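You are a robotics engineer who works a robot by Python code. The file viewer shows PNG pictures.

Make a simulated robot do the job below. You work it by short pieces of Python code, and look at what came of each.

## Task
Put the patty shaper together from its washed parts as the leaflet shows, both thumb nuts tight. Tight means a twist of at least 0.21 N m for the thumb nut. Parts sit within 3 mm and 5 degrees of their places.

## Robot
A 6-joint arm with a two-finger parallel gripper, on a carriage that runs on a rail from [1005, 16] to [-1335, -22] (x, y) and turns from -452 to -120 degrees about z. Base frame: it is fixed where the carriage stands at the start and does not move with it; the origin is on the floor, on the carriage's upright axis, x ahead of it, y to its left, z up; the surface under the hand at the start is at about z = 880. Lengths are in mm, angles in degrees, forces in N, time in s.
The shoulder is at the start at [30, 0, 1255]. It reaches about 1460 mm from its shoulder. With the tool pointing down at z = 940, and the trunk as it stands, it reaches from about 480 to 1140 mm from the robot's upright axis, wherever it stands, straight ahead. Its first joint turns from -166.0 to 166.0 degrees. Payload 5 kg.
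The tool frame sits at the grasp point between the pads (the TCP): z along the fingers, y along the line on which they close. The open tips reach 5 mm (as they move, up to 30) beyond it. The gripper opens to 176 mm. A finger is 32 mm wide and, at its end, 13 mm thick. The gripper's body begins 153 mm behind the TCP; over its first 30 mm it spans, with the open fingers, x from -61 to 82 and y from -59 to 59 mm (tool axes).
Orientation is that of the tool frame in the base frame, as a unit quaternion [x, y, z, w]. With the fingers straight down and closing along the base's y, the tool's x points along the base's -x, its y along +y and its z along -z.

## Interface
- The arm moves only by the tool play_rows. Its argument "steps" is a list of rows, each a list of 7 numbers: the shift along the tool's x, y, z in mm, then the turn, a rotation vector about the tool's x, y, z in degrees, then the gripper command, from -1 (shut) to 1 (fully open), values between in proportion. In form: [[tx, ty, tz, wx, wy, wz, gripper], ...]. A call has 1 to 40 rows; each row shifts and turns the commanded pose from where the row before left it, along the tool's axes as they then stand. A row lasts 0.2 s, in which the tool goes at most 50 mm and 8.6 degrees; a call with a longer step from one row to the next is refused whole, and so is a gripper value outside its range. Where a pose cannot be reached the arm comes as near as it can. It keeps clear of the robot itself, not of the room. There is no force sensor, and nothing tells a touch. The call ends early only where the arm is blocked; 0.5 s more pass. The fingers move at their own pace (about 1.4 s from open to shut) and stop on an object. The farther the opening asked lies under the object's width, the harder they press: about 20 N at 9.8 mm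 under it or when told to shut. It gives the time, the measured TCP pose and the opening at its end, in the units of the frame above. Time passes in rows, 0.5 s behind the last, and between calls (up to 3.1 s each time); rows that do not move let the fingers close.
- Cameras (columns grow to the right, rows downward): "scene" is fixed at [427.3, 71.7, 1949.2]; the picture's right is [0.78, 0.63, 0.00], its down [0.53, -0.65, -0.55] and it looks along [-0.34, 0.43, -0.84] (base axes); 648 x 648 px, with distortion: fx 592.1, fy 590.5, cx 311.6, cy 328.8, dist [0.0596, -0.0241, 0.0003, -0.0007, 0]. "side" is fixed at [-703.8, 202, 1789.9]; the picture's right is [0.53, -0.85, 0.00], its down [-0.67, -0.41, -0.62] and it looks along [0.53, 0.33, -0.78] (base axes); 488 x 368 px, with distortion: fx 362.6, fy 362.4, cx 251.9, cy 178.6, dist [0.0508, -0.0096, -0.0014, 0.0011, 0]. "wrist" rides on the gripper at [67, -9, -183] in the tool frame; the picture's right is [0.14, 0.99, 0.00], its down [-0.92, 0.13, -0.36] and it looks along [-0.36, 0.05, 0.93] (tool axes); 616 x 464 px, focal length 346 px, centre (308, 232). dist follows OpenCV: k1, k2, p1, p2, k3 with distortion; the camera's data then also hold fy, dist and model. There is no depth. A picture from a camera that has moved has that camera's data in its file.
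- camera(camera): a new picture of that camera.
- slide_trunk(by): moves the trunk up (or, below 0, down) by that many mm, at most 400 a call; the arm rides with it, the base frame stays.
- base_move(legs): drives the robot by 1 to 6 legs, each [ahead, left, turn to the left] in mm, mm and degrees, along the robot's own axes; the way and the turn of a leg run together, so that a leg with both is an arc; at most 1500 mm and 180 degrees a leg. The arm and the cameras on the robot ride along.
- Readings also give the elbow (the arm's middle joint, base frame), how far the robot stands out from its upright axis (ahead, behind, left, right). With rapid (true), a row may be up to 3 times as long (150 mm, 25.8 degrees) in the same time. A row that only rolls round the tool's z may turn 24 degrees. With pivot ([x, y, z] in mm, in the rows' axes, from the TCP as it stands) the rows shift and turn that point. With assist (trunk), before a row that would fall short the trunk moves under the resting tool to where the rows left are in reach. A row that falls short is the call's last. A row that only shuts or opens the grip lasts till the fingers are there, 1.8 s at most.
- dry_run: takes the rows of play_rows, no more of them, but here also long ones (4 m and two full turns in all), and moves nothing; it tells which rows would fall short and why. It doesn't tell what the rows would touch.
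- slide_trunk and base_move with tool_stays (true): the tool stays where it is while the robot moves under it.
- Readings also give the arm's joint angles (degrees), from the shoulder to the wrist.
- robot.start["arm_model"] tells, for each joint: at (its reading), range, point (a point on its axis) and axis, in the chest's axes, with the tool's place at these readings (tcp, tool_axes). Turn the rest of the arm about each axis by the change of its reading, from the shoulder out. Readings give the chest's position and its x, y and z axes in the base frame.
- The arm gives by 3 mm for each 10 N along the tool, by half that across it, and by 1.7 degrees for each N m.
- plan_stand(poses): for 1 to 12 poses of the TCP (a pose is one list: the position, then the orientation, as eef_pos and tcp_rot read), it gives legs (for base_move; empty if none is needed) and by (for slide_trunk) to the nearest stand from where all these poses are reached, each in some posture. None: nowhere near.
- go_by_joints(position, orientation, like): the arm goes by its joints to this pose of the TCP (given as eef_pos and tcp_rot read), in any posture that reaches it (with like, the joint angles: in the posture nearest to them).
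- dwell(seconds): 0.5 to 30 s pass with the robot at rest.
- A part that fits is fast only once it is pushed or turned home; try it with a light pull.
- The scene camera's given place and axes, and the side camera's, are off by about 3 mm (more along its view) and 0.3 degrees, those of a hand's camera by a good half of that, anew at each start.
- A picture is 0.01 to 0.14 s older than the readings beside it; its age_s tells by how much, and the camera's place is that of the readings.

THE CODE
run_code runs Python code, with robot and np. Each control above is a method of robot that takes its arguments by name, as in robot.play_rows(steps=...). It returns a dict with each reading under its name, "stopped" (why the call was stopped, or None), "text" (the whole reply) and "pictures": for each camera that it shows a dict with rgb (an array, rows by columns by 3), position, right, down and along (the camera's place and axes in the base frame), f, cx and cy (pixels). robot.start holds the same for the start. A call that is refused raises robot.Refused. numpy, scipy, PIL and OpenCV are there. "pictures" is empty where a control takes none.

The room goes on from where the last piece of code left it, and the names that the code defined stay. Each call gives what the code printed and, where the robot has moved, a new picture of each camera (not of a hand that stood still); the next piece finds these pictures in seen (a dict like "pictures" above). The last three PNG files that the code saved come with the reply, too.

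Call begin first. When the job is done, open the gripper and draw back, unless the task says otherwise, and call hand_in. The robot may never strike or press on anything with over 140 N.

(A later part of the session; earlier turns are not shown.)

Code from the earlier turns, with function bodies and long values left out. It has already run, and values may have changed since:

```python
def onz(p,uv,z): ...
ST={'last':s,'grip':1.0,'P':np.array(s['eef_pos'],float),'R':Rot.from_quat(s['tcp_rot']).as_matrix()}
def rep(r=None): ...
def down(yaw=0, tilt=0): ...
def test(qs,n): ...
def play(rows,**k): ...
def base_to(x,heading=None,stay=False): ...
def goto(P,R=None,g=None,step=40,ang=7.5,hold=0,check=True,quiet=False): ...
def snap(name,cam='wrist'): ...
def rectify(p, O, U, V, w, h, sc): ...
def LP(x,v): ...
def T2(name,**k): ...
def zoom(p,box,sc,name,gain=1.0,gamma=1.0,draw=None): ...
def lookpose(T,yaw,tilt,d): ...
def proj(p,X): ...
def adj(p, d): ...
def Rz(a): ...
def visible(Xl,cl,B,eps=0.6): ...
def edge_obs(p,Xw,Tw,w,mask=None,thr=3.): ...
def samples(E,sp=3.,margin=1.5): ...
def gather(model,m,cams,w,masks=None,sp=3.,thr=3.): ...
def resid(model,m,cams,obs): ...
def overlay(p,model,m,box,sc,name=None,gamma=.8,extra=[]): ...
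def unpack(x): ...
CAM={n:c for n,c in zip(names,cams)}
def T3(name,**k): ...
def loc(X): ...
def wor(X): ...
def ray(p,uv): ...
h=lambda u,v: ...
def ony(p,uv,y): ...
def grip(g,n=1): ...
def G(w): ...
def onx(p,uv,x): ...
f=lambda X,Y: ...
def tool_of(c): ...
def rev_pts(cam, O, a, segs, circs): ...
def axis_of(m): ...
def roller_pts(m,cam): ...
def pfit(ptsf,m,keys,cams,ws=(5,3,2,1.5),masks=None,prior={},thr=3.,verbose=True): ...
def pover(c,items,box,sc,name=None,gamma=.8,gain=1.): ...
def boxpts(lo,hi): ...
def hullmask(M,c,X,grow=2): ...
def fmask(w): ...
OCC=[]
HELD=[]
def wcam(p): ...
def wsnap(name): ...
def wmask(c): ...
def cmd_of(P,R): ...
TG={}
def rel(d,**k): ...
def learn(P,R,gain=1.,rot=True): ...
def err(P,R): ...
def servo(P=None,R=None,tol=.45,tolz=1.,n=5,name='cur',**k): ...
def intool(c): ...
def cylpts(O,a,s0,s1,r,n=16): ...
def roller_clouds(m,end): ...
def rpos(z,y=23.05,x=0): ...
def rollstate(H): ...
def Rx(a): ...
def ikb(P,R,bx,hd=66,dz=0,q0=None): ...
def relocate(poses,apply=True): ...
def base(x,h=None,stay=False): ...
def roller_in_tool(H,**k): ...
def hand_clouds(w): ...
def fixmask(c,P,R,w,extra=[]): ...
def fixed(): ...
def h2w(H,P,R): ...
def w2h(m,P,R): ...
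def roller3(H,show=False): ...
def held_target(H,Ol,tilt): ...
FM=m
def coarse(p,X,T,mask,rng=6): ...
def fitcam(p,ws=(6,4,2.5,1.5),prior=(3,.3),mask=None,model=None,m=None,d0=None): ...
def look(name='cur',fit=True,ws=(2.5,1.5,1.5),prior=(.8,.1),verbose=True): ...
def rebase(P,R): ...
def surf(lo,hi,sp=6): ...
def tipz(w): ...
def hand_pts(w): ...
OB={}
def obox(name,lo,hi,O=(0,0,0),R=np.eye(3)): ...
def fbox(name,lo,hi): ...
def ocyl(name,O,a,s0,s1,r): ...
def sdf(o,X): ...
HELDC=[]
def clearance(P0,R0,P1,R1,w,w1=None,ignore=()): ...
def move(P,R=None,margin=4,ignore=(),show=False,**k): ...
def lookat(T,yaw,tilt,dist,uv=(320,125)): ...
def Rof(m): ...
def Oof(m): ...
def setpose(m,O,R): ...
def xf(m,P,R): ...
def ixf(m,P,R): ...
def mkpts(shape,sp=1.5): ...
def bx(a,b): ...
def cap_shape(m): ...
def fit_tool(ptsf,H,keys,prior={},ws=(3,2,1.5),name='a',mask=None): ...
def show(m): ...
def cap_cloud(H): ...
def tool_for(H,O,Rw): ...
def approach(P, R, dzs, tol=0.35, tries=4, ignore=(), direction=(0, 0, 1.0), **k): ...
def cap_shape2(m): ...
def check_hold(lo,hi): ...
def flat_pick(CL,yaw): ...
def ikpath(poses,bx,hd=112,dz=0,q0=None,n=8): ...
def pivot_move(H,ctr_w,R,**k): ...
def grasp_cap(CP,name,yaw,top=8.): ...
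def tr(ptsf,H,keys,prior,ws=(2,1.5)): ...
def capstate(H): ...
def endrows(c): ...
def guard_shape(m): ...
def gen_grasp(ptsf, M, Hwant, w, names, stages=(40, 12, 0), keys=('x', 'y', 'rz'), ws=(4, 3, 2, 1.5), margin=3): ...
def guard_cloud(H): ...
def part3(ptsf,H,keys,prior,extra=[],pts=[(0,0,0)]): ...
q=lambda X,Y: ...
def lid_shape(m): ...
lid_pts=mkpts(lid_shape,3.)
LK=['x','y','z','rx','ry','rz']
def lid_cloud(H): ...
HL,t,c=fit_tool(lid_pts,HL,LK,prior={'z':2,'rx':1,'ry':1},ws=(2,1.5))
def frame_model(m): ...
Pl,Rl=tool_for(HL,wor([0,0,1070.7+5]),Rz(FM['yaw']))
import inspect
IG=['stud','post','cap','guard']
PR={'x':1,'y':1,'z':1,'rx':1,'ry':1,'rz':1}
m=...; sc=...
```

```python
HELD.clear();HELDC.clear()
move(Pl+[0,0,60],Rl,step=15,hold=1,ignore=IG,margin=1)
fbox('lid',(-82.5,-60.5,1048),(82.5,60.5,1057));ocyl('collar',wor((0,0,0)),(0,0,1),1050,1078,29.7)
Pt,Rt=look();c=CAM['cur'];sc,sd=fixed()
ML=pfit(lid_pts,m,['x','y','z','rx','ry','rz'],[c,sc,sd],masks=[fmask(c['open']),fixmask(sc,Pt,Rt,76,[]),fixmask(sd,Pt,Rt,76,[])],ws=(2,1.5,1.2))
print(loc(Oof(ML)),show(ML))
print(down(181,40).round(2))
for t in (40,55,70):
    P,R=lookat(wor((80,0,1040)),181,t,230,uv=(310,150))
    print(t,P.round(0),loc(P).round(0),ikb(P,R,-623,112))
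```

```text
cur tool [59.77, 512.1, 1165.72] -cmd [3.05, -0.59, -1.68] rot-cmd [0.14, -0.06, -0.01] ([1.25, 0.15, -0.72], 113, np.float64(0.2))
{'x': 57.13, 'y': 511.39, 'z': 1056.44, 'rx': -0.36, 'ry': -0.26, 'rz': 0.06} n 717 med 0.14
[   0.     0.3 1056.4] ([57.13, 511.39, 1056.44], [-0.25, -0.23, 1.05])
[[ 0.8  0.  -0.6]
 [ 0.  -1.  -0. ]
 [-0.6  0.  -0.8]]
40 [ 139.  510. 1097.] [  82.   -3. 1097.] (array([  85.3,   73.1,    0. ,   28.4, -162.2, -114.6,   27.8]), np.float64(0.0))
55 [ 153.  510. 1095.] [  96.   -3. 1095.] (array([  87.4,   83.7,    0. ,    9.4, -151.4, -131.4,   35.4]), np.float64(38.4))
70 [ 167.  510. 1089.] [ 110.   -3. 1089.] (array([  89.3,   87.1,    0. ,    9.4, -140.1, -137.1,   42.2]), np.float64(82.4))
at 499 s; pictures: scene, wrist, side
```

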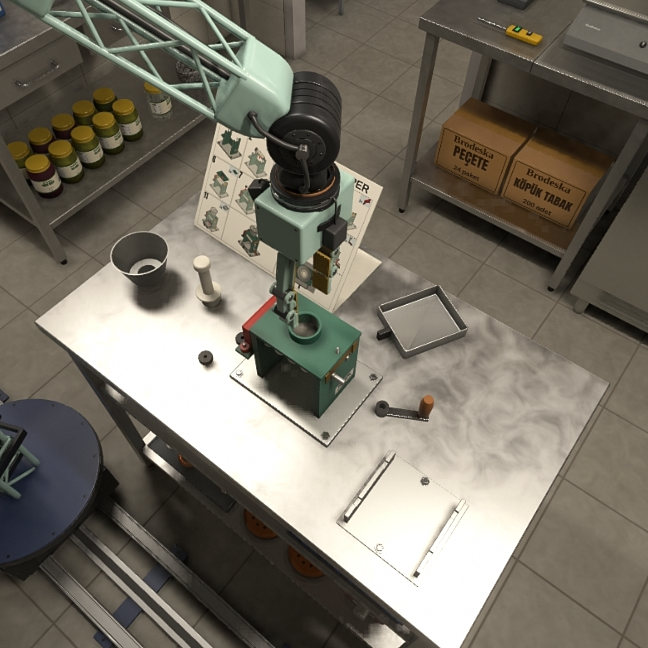

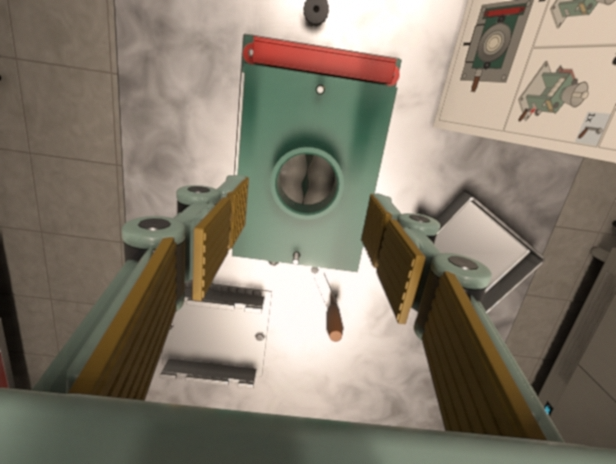

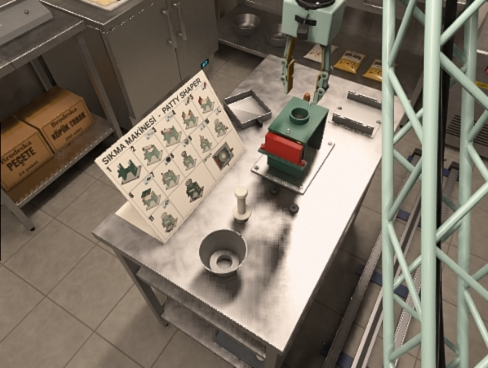

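```python
q0=ST['last']['arm_joints'] if 'arm_joints' in ST['last'] else None
print([k for k in ST['last']])
for yaw,t,T in [(91,55,(70,-60,1050)),(91,65,(70,-60,1050)),(120,55,(78,-60,1050)),(120,65,(78,-60,1050)),(135,60,(78,-60,1050)),(-89,55,(70,60,1050))]:
    P,R=lookat(wor(T),yaw,t,250,uv=(310,150))
    for b in (-623,-450,-300):
        out,mx=ikpath([(ST['P']+[0,0,20],ST['R']),(P+[0,0,60],R),(P,R)],b,q0=[77,40,0,88,0,52,34])
        print(yaw,t,b,loc(P).round(0),out[-1].round(0),mx.round(0),ikb(P,R,b,112,0,out[-1])[1])
```

```text
['stopped', 'text', 'clock', 'eef_pos', 'tcp_rot', 'opening', 'joint angles', 'elbow', "joints allow a turn about the tool's z of", 'trunk travel left (down, up)', 'robot x, y, heading', 'stands out', 'chest position', 'chest axes', 'pictures']
91 55 -623 [  68.  -94. 1114.] [ 103.   45.    0.  103.   76.   56. -142.] [103.  45.   0. 108.  76.  58. 142.] 0.0
91 55 -450 [  68.  -94. 1114.] [ 100.   37.    0.  126.   89.   54. -160.] [100.  37.   0. 129.  91.  54. 160.] 0.0
91 55 -300 [  68.  -94. 1114.] [  97.   33.    0.  144.  103.   54. -177.] [ 97.  33.   0. 145. 111.  54. 177.] 0.0
91 65 -623 [  68. -105. 1107.] [ 105.   49.    0.  104.   83.   65. -151.] [105.  49.   0. 112.  85.  66. 151.] 0.0
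91 65 -450 [  68. -105. 1107.] [ 104.   43.    0.  127.   92.   64. -169.] [104.  43.   0. 133. 103.  64. 169.] 0.0
91 65 -300 [  68. -105. 1107.] [ 101.   40.    0.  146.  102.   66. -187.] [101.  40.   0. 149. 125.  66. 187.] 0.0
120 55 -623 [  93.  -91. 1114.] [ 102.   55.    0.   77.   52.   79. -135.] [102.  55.   0.  98.  54.  82. 135.] 0.0
120 55 -450 [  93.  -91. 1114.] [ 100.   45.    0.  105.   57.   68. -148.] [100.  45.   0. 120.  63.  71. 148.] 0.0
120 55 -300 [  93.  -91. 1114.] [  97.   38.    0.  124.   65.   61. -160.] [ 97.  38.   0. 135.  78.  64. 160.] 0.0
120 65 -623 [  98. -100. 1107.] [ 104.   60.    0.   75.   57.   87. -138.] [104.  60.   0. 101.  62.  89. 138.] 0.0
120 65 -450 [  98. -100. 1107.] [ 102.   49.    0.  103.   61.   77. -154.] [102.  49.   0. 122.  73.  79. 154.] 0.0
120 65 -300 [  98. -100. 1107.] [ 100.   44.    0.  123.   67.   70. -167.] [100.  44.   0. 138.  87.  72. 167.] 0.0
135 60 -623 [ 104.  -90. 1111.] [ 101.   64.    0.   59.   47.   97. -136.] [101.  64.   0.  96.  51. 100. 136.] 0.0
135 60 -450 [ 104.  -90. 1111.] [  99.   51.    0.   92.   48.   82. -149.] [ 99.  51.   0. 117.  59.  85. 149.] 0.0
135 60 -300 [ 104.  -90. 1111.] [  96.   44.    0.  113.   53.   73. -159.] [ 96.  44.   0. 133.  71.  76. 159.] 0.0
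-89 55 -623 [  72.   94. 1114.] [ 63.  83.   0.   9. -43. 123. 125.] [ 76.  83.   0.  85.  44. 125. 125.] 18.3
-89 55 -450 [  72.   94. 1114.] [ 56.  64.   0.  55. -30. 108. 148.] [ 68.  64.   0. 105.  30. 111. 148.] 0.0
-89 55 -300 [  72.   94. 1114.] [ 49.  57.   0.  73. -23. 101. 159.] [ 59.  57.   0. 118.  25. 105. 159.] 0.0
at 499 s; pictures: none, as the robot has not moved
```

```python
_fm2=frame_model
def frame_model(m):
    E,B,R,O=_fm2(m);g=ML;f=lambda p:loc(Oof(g)+Rof(g)@np.array(p,float));a,b=g['a'],g['b']
    # drop frame edges hidden under the lid
    X=[[f((-a,-b,0)),f((a,-b,0))],[f((-a,b,0)),f((a,b,0))],[f((-a,-b,0)),f((-a,b,0))],[f((a,-b,0)),f((a,b,0))]]
    Bx=[[(-81.7,-59.6,1047.5),(81.7,60.2,1055.9)],[(-26,-26,1050),(26,26,1077)]]
    return np.vstack([E,np.array(X)]),np.vstack([B,np.array(Bx,float)]),R,O
move(wor((20,-90,1200)),down(46,15),step=30,g=G(110))
P,R=lookat(wor((55,-60,1050)),91,60,235,uv=(310,150))
move(P+[0,-10,60],R,step=30,ang=6);move(P,R,hold=2,show=True)
Pt,Rt=look();c=CAM['cur']
uv=proj(c,np.array([wor((55,-60,1050))]))[0];print(uv)
zoom(c,(int(uv[0])-130,int(uv[1])-90,int(uv[0])+110,int(uv[1])+70),5,'w.png',gamma=.6)
print(rep())
```

```text
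clear [(25.3, 'lid'), (38.6, 'collar'), (43.4, 'postFR'), (47.0, 'capR')]
cur tool [110.38, 424.51, 1103.87] -cmd [1.41, -3.13, -1.34] rot-cmd [-0.19, 0.1, -0.08] ([0.22, -1.33, -0.65], 242, np.float64(0.32))
[308.3 152.7]
t 505.1 pos [ 109.1  424.1 1104.5] cmd [ 109.   427.6 1105.2] drot [-0.19, 0.04, -0.01] open 109.9 q [103.6, 46.6, 0.0, 105.9, 81.6, 60.0, -147.9] stop None
None
at 505 s; pictures: scene, wrist, side, w.png
```

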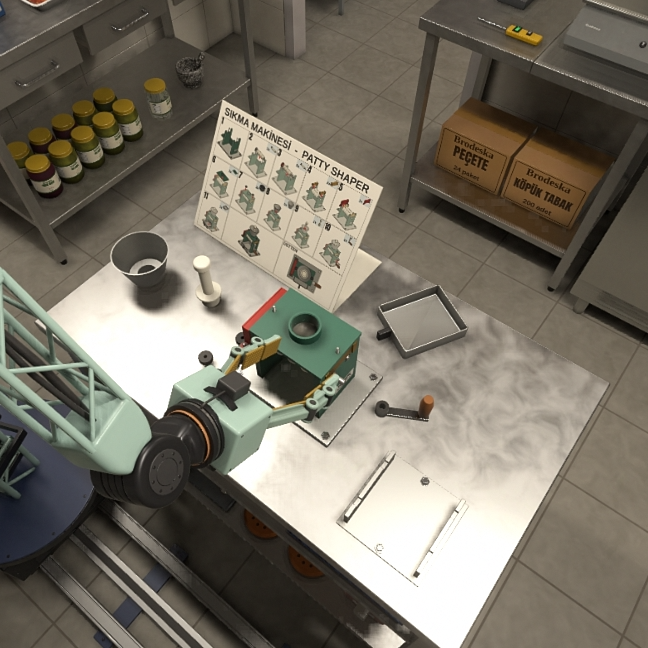

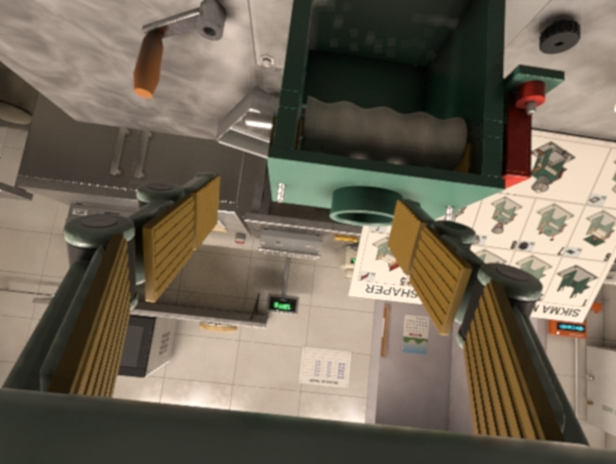

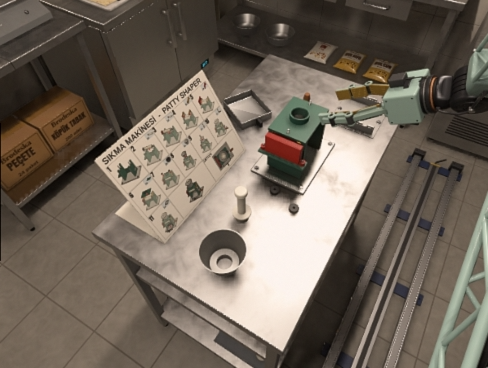

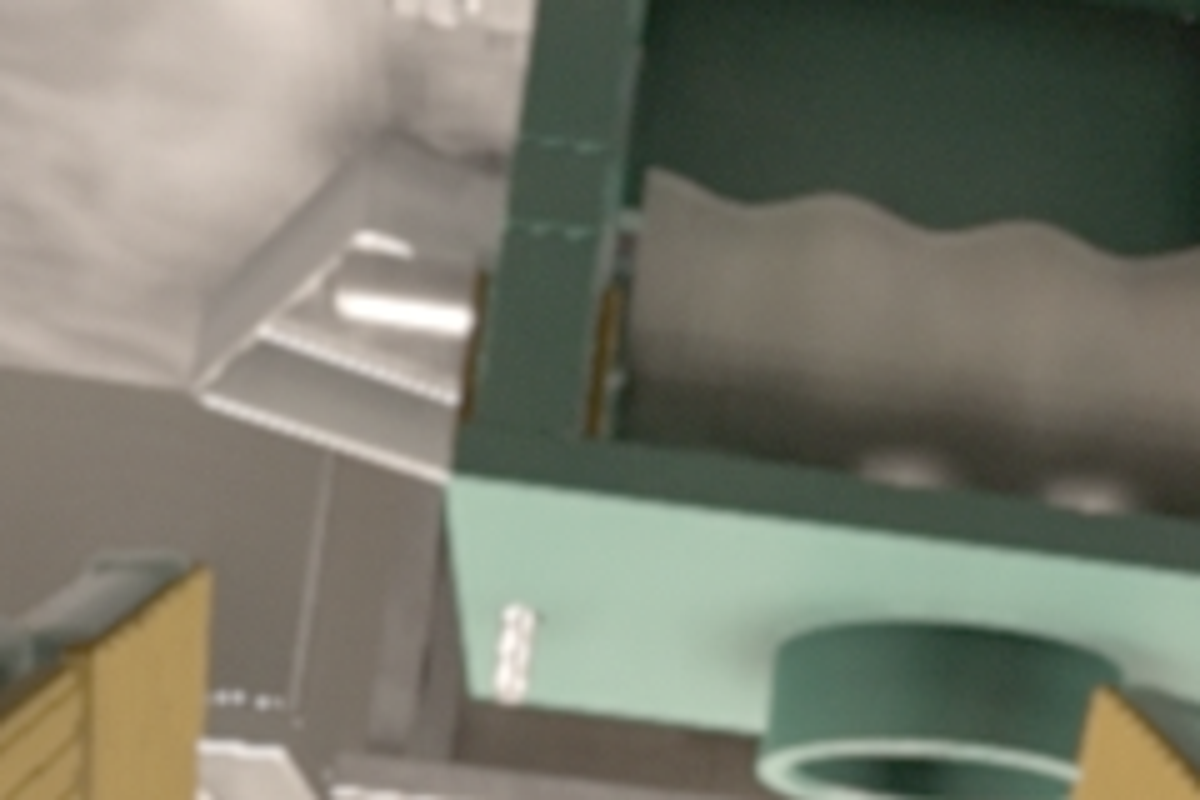

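```python
CAM['lidlow']=CAM['cur']
zoom(CAM['cur'],(525,0,605,70),10,'a.png',gamma=.45)
move(TG['P']+[0,-30,70],step=30)
P,R=lookat((-133.7,412,888),75,45,215,uv=(310,150))
print(P,ikb(P,R,-623,112,0,[100,46,0,105,80,60,-140]))
move(np.array([P[0],P[1]-20,1150]),down(75,45),step=35,ang=6)
move(P,R,step=30,hold=2,show=True)
c=wsnap('n1low');uv=proj(c,np.array([(-133.7,412,888)]))[0];print(uv)
zoom(c,(int(uv[0])-45,int(uv[1])-40,int(uv[0])+45,int(uv[1])+40),10,'b.png',gamma=.45)
print(rep())
```

```text
[-135.3  418.   935.6] (array([  90.5,   49.7,    0. ,  142.3,  134.5,   52.8, -192.1]), np.float64(0.0))
clear [(12.9, 'ledge'), (19.5, 'base'), (19.6, 'guard'), (22.0, 'boltL-1')]
Traceback (most recent call last):
  File "code92", line 7, in <module>
    move(P,R,step=30,hold=2,show=True)
    ~~~~^^^^^^^^^^^^^^^^^^^^^^^^^^^^^^
  File "code39", line 69, in move
    TG['P']=P;TG['R']=R;k.setdefault('quiet',True);goto(*cmd_of(P,R),**k)
                                                   ~~~~^^^^^^^^^^^^^^^^^^
  File "code10", line 8, in goto
    if 'every row' not in t: raise RuntimeError('dry: '+t)
                             ^^^^^^^^^^^^^^^^^^^^^^^^^^^^^
RuntimeError: dry: would fall short: row 2, 3, 4 (row 2: joint 6 at its end (1 is at the shoulder); short by 37.0 mm and 1.0 degrees; another posture of the arm reaches the last pose; with assist the robot looks for a place from which the rows are in reach)
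at 509 s; pictures: scene, wrist, side, a.png
```

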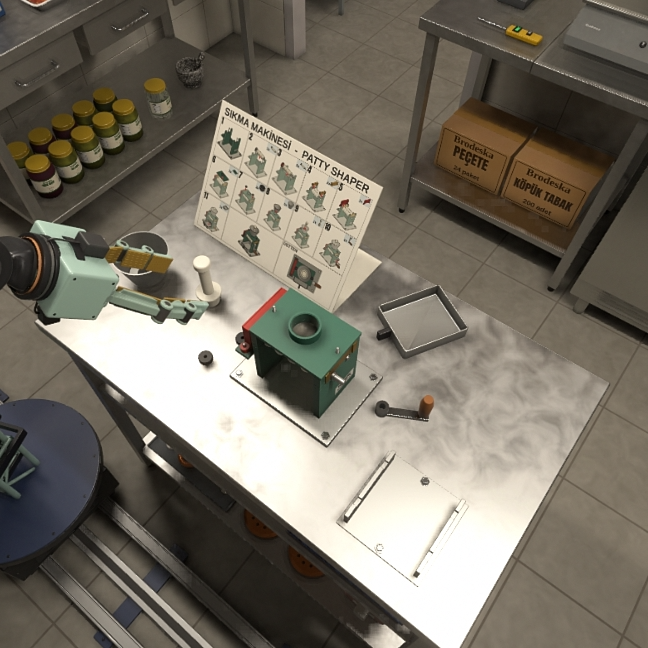

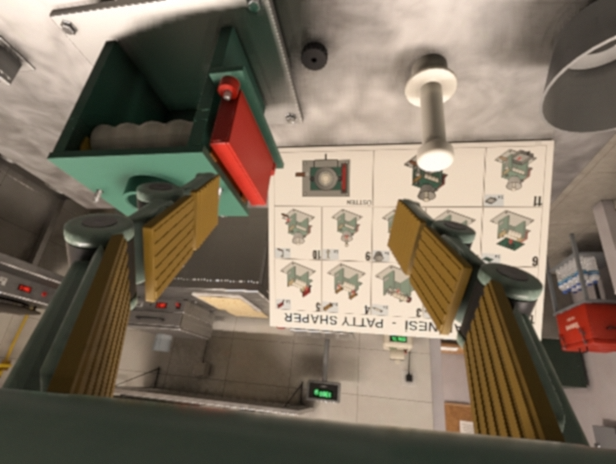

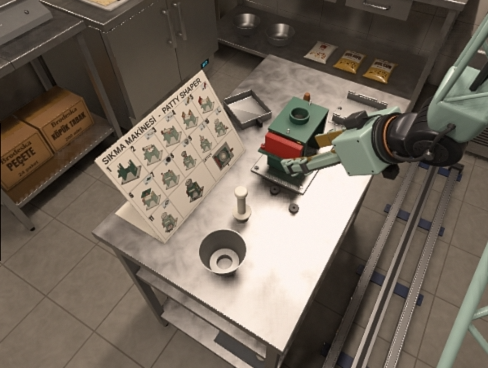

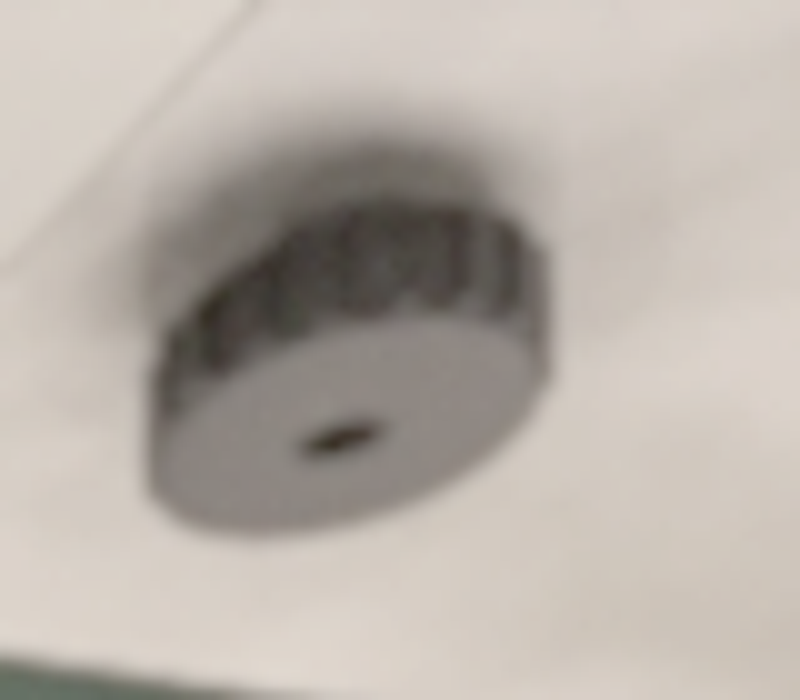

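```python
c=wsnap('n_obl');Pt,Rt=look('n_obl')
move(np.array([-150,430,1130.]),down(1,0),step=35,ang=6,g=G(60))
move(np.array([-140,440,1010.]),down(1,0),step=30,hold=2,show=True)
Pt,Rt=look('n_top');c=CAM['n_top']
for i,p in enumerate([(-133.7,412,893),(-103.5,494.4,893)]):
    uv=proj(c,np.array([p]))[0];print(uv)
    zoom(c,(int(uv[0])-35,int(uv[1])-35,int(uv[0])+35,int(uv[1])+35),10,'ab'[i]+'.png',gamma=.45)
print(rep())
```

```text
n_obl tool [-134.76, 398.65, 1150.38] -cmd [2.58, -0.58, 0.11] rot-cmd [-0.11, 0.03, -0.23] ([0.05, -1.89, -0.64], 337, np.float64(0.2))
clear [(58.5, 'pusher'), (69.8, 'ledge'), (73.3, 'guard2'), (75.1, 'guard')]
n_top tool [-141.57, 439.92, 1009.08] -cmd [0.45, -1.3, -1.19] rot-cmd [-0.39, -0.12, -0.0] ([0.24, -0.91, 0.19], 105, np.float64(0.3))
[275.3 183.4]
[359.7 228.8]
t 514.9 pos [-143.3  439.7 1009.7] cmd [-142.   441.2 1010.3] drot [-0.27, -0.12, -0.01] open 59.9 q [71.9, 36.0, 0.0, 120.0, -0.7, 24.3, 40.3] stop None
None
at 515 s; pictures: scene, wrist, side, a.png, b.png
```

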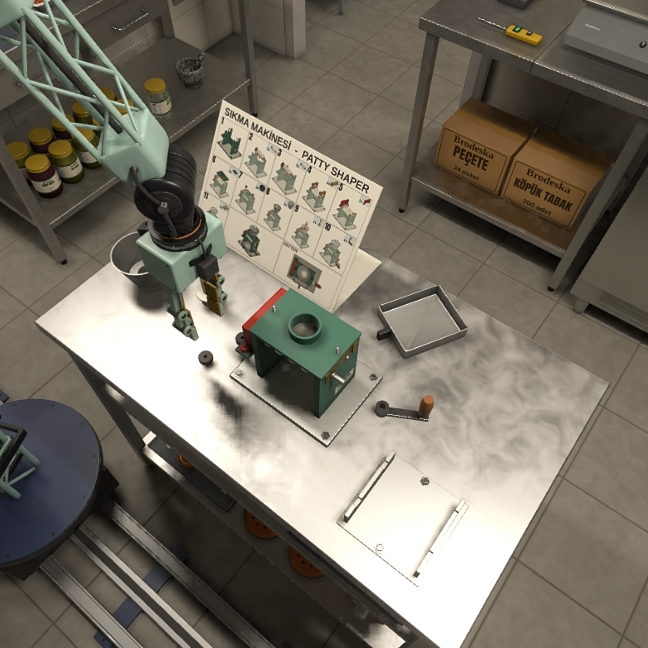

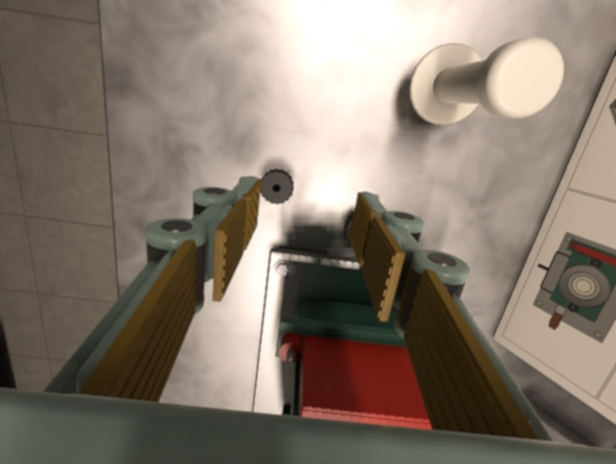

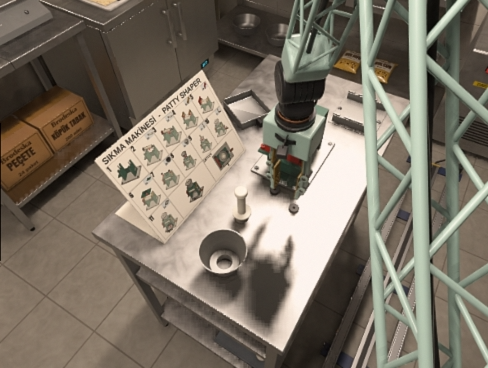

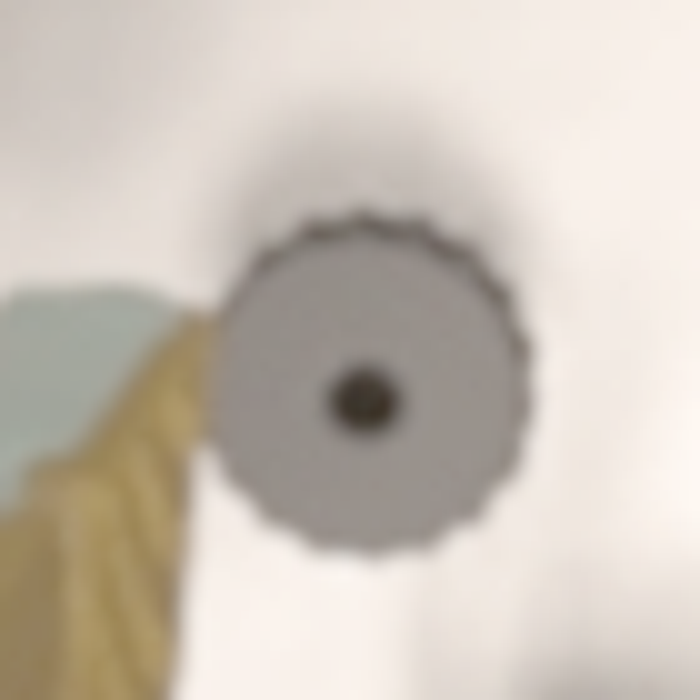

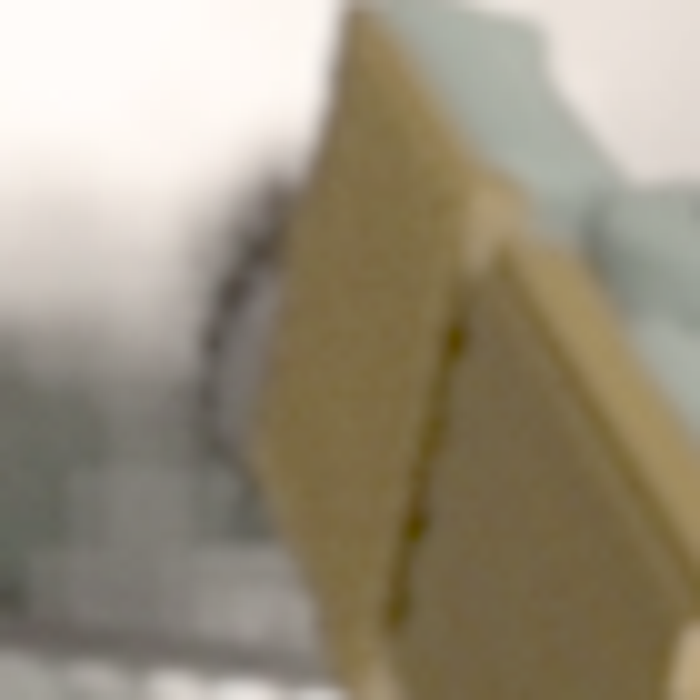

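```python
def nut_pts(m,cam):
    O=Oof(m);a=Rof(m)[:,2]
    s=np.linspace(-m['h']+1.5,-1.5,5)
    return rev_pts(cam,O,a,[(s,np.full(5,m['r']),np.zeros(5))],[(0,m['r'],1,48),(-m['h'],m['r'],-1,48),(0,m['rh'],0,16)])
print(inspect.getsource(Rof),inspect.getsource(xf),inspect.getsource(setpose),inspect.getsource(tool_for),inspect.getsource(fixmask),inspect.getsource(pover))
sc,sd=fixed()
c=CAM['n_top']
print(onz(c,(240+36.4-.5,148+40.2-.5),897))
X=T3('nut2top',lidlow=(525+34.2-.5,44.0-.5),n_obl=(314.5,58))
print(X)
```

```text
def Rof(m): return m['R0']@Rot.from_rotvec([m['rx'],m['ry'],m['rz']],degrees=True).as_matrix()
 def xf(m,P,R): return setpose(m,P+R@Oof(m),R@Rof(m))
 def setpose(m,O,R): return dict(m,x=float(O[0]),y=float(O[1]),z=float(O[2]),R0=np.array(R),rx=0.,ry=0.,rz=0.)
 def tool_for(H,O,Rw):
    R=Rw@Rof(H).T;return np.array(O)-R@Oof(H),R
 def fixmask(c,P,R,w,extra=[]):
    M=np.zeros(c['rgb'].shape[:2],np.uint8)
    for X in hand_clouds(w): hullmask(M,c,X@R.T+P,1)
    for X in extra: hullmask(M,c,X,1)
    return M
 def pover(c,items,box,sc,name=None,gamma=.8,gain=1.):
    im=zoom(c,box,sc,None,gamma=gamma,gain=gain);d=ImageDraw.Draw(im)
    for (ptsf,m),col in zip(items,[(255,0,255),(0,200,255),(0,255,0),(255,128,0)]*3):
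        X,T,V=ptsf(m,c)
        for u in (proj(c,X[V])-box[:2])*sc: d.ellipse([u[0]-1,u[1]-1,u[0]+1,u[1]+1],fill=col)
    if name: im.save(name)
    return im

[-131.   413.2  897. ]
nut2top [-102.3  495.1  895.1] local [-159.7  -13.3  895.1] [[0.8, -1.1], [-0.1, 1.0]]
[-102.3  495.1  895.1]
at 515 s; pictures: none, as the robot has not moved
```

```python
N2=setpose(dict(r=14.5,h=10,rh=3),(-102.3,495.1,895.1),np.eye(3))
N2=pfit(nut_pts,N2,['x','y','z','r','h'],[CAM['lidlow'],CAM['n_obl'],sd],ws=(3,2,1.5))
N1=setpose(N2,(-131,413.2,N2['z']),np.eye(3))
N1=pfit(nut_pts,N1,['x','y','z','r','rh'],[CAM['n_top'],sc,sd],masks=[fmask(60),None,None],ws=(3,2,1.5))
pover(CAM['lidlow'],[(nut_pts,N2)],(525,0,605,70),10,'a.png',gamma=.45)
pover(CAM['n_top'],[(nut_pts,N1)],(240,148,310,218),10,'b.png',gamma=.45)
pover(CAM['n_obl'],[(nut_pts,N2)],(290,30,340,80),14,'c.png',gamma=.45)
```

```text
{'x': -102.11, 'y': 495.32, 'z': 896.11, 'r': 14.43, 'h': 11.02} n 225 med 0.23
{'x': -130.42, 'y': 413.73, 'z': 895.68, 'r': 14.57, 'rh': 3.1} n 212 med 0.17
at 515 s; pictures: a.png, b.png, c.png
```

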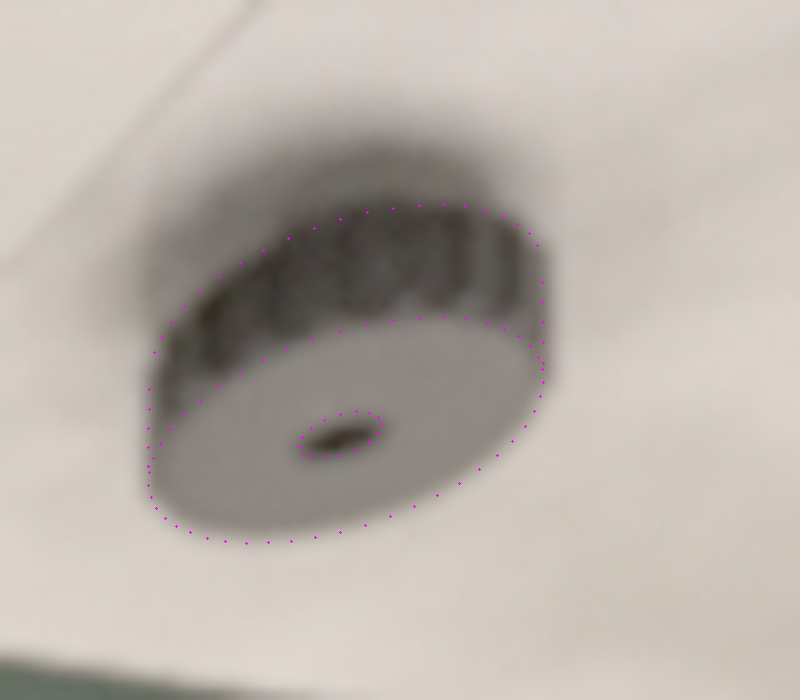

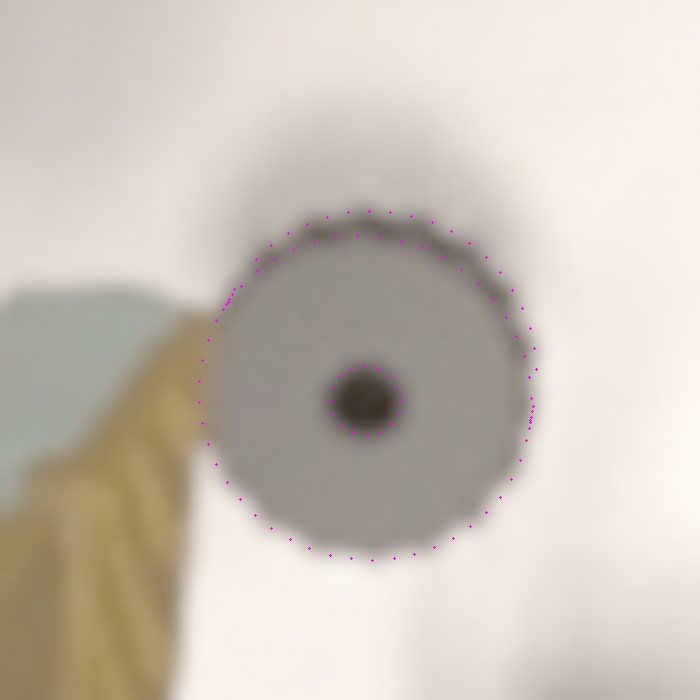

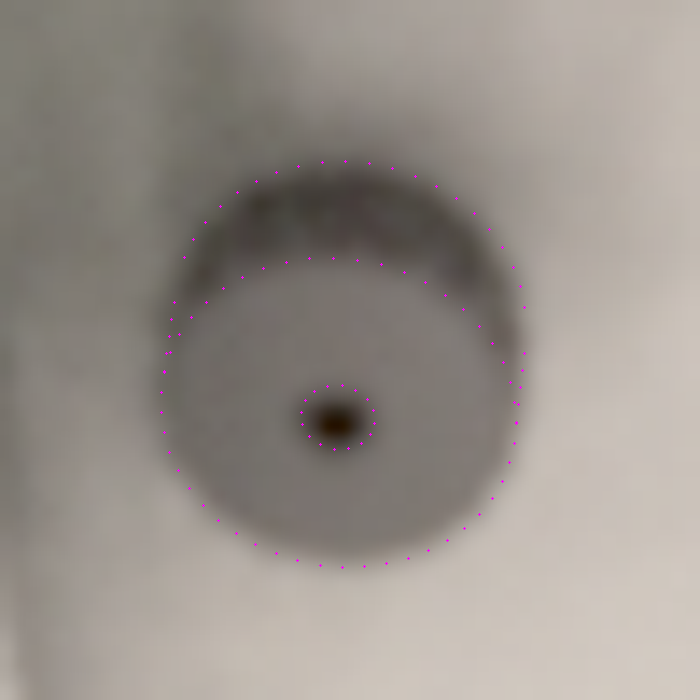

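```python
N1=setpose(dict(N1,r=14.5,rh=3.1),(N1['x'],N1['y'],896),Rz(1));N2=setpose(dict(N2,r=14.5,rh=3.1),(N2['x'],N2['y'],896),Rz(1))
ocyl('nut1',(N1['x'],N1['y'],0),(0,0,1),880,896,15);ocyl('nut2',(N2['x'],N2['y'],0),(0,0,1),880,896,15)
RT=np.diag([-1.,1,-1])
HNw=setpose(N1,(0,0,17.0),RT)
H,c=gen_grasp(nut_pts,N1,HNw,48,['nut1'],stages=(35,12,0),keys=('x','y'),ws=(3,2,1.5),margin=1.5)
Pt,Rt=look();print(err(Pt,Rt))
zoom(CAM['cur'],(230,150,390,290),6,'a.png',gamma=.6);print(rep())
```

```text
in tool ([-1.47, 0.88, 51.62], [-179.67, -0.0, -179.86]) want [ 0.  0. 52.]
 in tool ([0.81, -0.54, 28.86], [179.88, 0.03, -179.93]) want [ 0.  0. 29.]
 in tool ([-0.34, 0.54, 16.81], [179.74, 0.09, -179.87]) want [ 0.  0. 17.]
cur tool [-130.82, 413.48, 912.72] -cmd [1.18, -1.64, -0.97] rot-cmd [0.17, 0.0, 0.26] ([-0.15, 0.14, -0.09], 25, np.float64(0.16))
(array([-0. , -0.6, -0.3]), array([0.3, 0.1, 0.1]))
t 518.8 pos [-130.7  413.7  911.5] cmd [-132.   415.1  913.7] drot [0.14, -0.1, 0.27] open 48.0 q [74.6, 43.9, 0.0, 122.1, 0.8, 13.9, 36.1] stop None
None
at 519 s; pictures: scene, wrist, side, a.png
```

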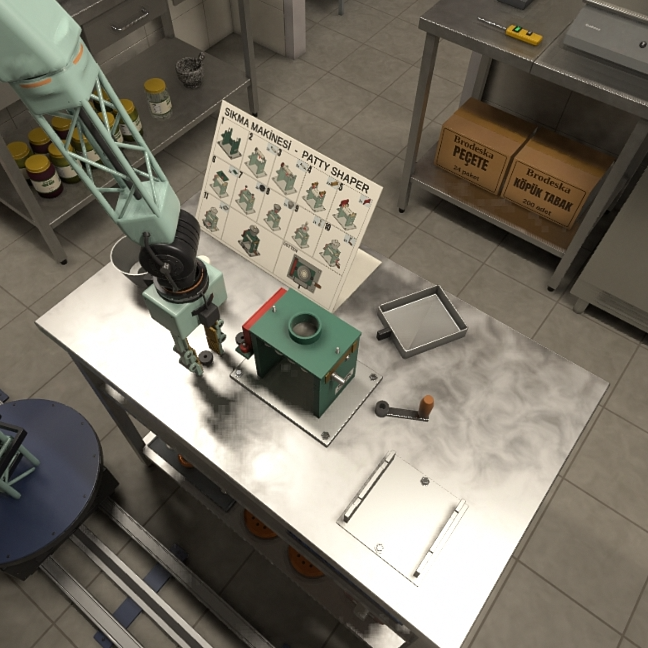

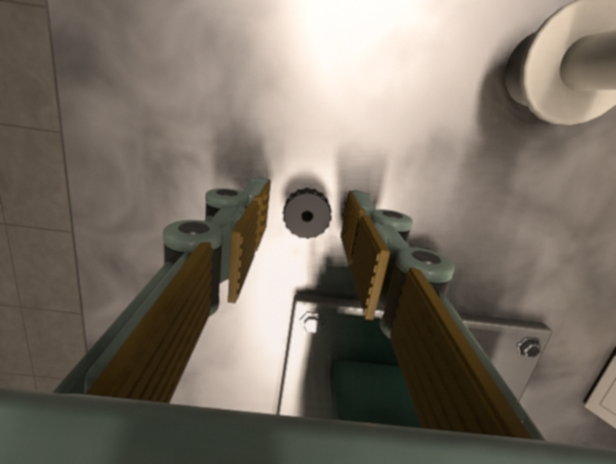

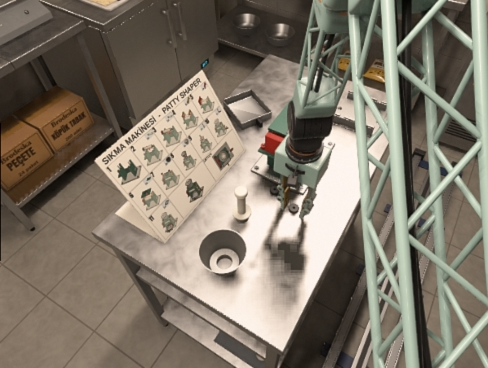

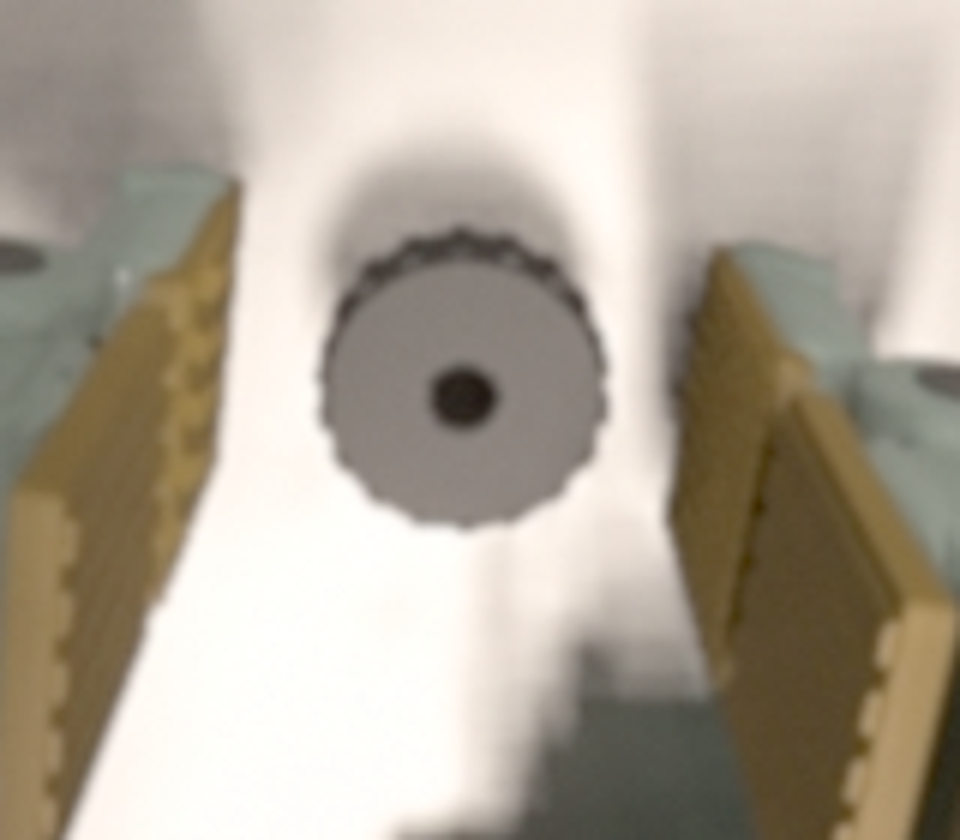

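```python
grip(-1);print(rep())
del OB['nut1']
rel([0,0,25],step=8,hold=1,margin=0);check_hold(24,32)
def nut_inhand(H0,keys=('x','y','z')):
    c=wsnap('a');Pt,Rt=tool_of(c);m=pfit(nut_pts,xf(H0,Pt,Rt),list(keys),[c],masks=[fmask(c['open'])],ws=(2.5,1.5,1.2),prior={'z':.5,'rx':2,'ry':2},verbose=False);H=ixf(m,Pt,Rt);print('in hand',show(H),'open',c['open']);return H,m,c
HN,m,c=nut_inhand(H)
pover(c,[(nut_pts,m)],(260,170,355,260),10,'a.png',gamma=.6);print(rep())
```

```text
t 519.6 pos [-130.8  413.7  911.6] cmd [-132.   415.1  913.7] drot [0.14, -0.1, -0.19] open 28.6 q [74.6, 43.8, 0.0, 122.2, 0.8, 13.8, 36.6] stop None
None
in hand ([-0.69, 0.38, 16.9], [179.74, 0.09, -179.87]) open 28.6
t 520.8 pos [-131.8  412.9  937.2] cmd [-132.   415.1  938.7] drot [0.14, -0.21, -0.19] open 28.6 q [74.6, 41.6, 0.0, 122.4, 0.7, 15.7, 36.7] stop None
None
at 521 s; pictures: scene, wrist, side, a.png
```

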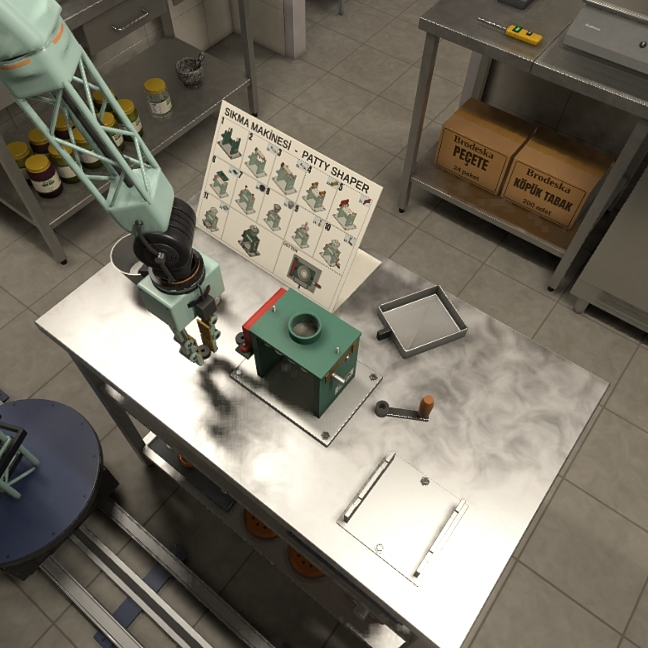

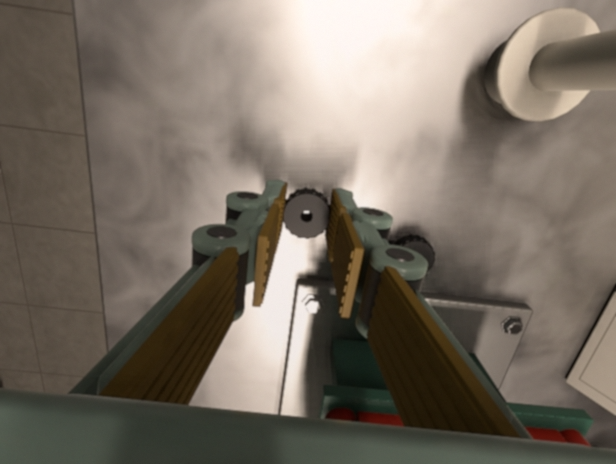

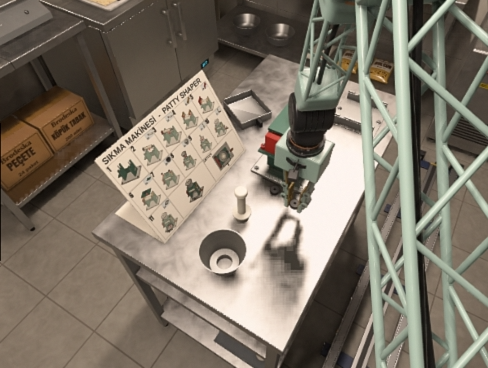

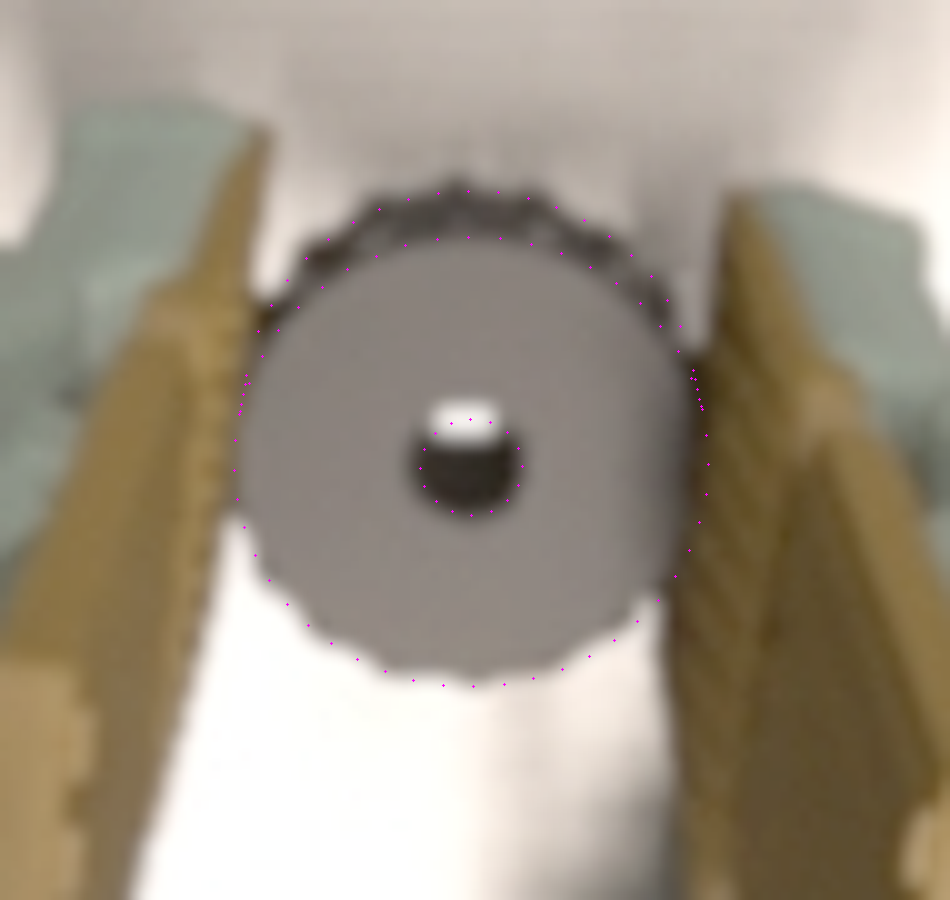

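```python
Pt,Rt=tool_of(c)
m=pfit(nut_pts,dict(m,rh=3.6),['x','y','rh','r','h'],[c],masks=[fmask(c['open'])],ws=(1.5,1.2,1.));HN=ixf(m,Pt,Rt);print(show(HN))
pover(c,[(nut_pts,m)],(260,170,355,260),10,'a.png',gamma=.6)
def hold_nut(H):
    HELD.clear();HELDC.clear()
    X=cylpts(Oof(H),np.array([0,0,1.]),0,16,15.2) if False else np.array([Oof(H)+[15.2*np.cos(t),15.2*np.sin(t),z] for t in np.arange(16)*np.pi/8 for z in (0,8,16)])
    HELD.append(X);HELDC.append(X)
hold_nut(HN)
move(np.array([-135,412,1125.]),down(1,0),step=20,hold=0);check_hold(24,32)
S=wor((72,0,1070.7))
move(np.array([60,470,1140.]),down(95,0),step=20,ang=7);check_hold(24,32)
move(np.array([S[0],S[1],1135.]),down(181,0),step=20,ang=7,hold=2);check_hold(24,32)
Pt,Rt=look();HN2,m,c=nut_inhand(HN,('x','y'))
overlay(CAM['cur'],frame_model,FM,(150,0,470,320),3,'b.png')
print(rep(),ST['last']["joints allow a turn about the tool's z of"])
```

```text
{'x': -131.62, 'y': 412.79, 'rh': 3.36, 'r': 14.28, 'h': 13.71} n 53 med 0.18
([-0.73, 0.11, 16.9], [179.74, 0.09, -179.87])
cur tool [128.36, 511.44, 1134.5] -cmd [0.47, -1.97, -1.18] rot-cmd [0.0, -0.23, -0.19] ([0.57, -0.89, 0.67], 129, np.float64(0.09))
in hand ([-0.66, -0.03, 16.9], [179.74, 0.09, -179.87]) open 28.6
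t 529.8 pos [ 127.9  510.4 1134.3] cmd [ 127.9  513.4 1135.7] drot [0.02, -0.33, -0.31] open 28.6 q [79.7, 44.6, 0.0, 78.4, 0.0, 56.9, -147.7] stop None
None [320.0, -20.0]
at 530 s; pictures: scene, wrist, side, a.png, b.png
```

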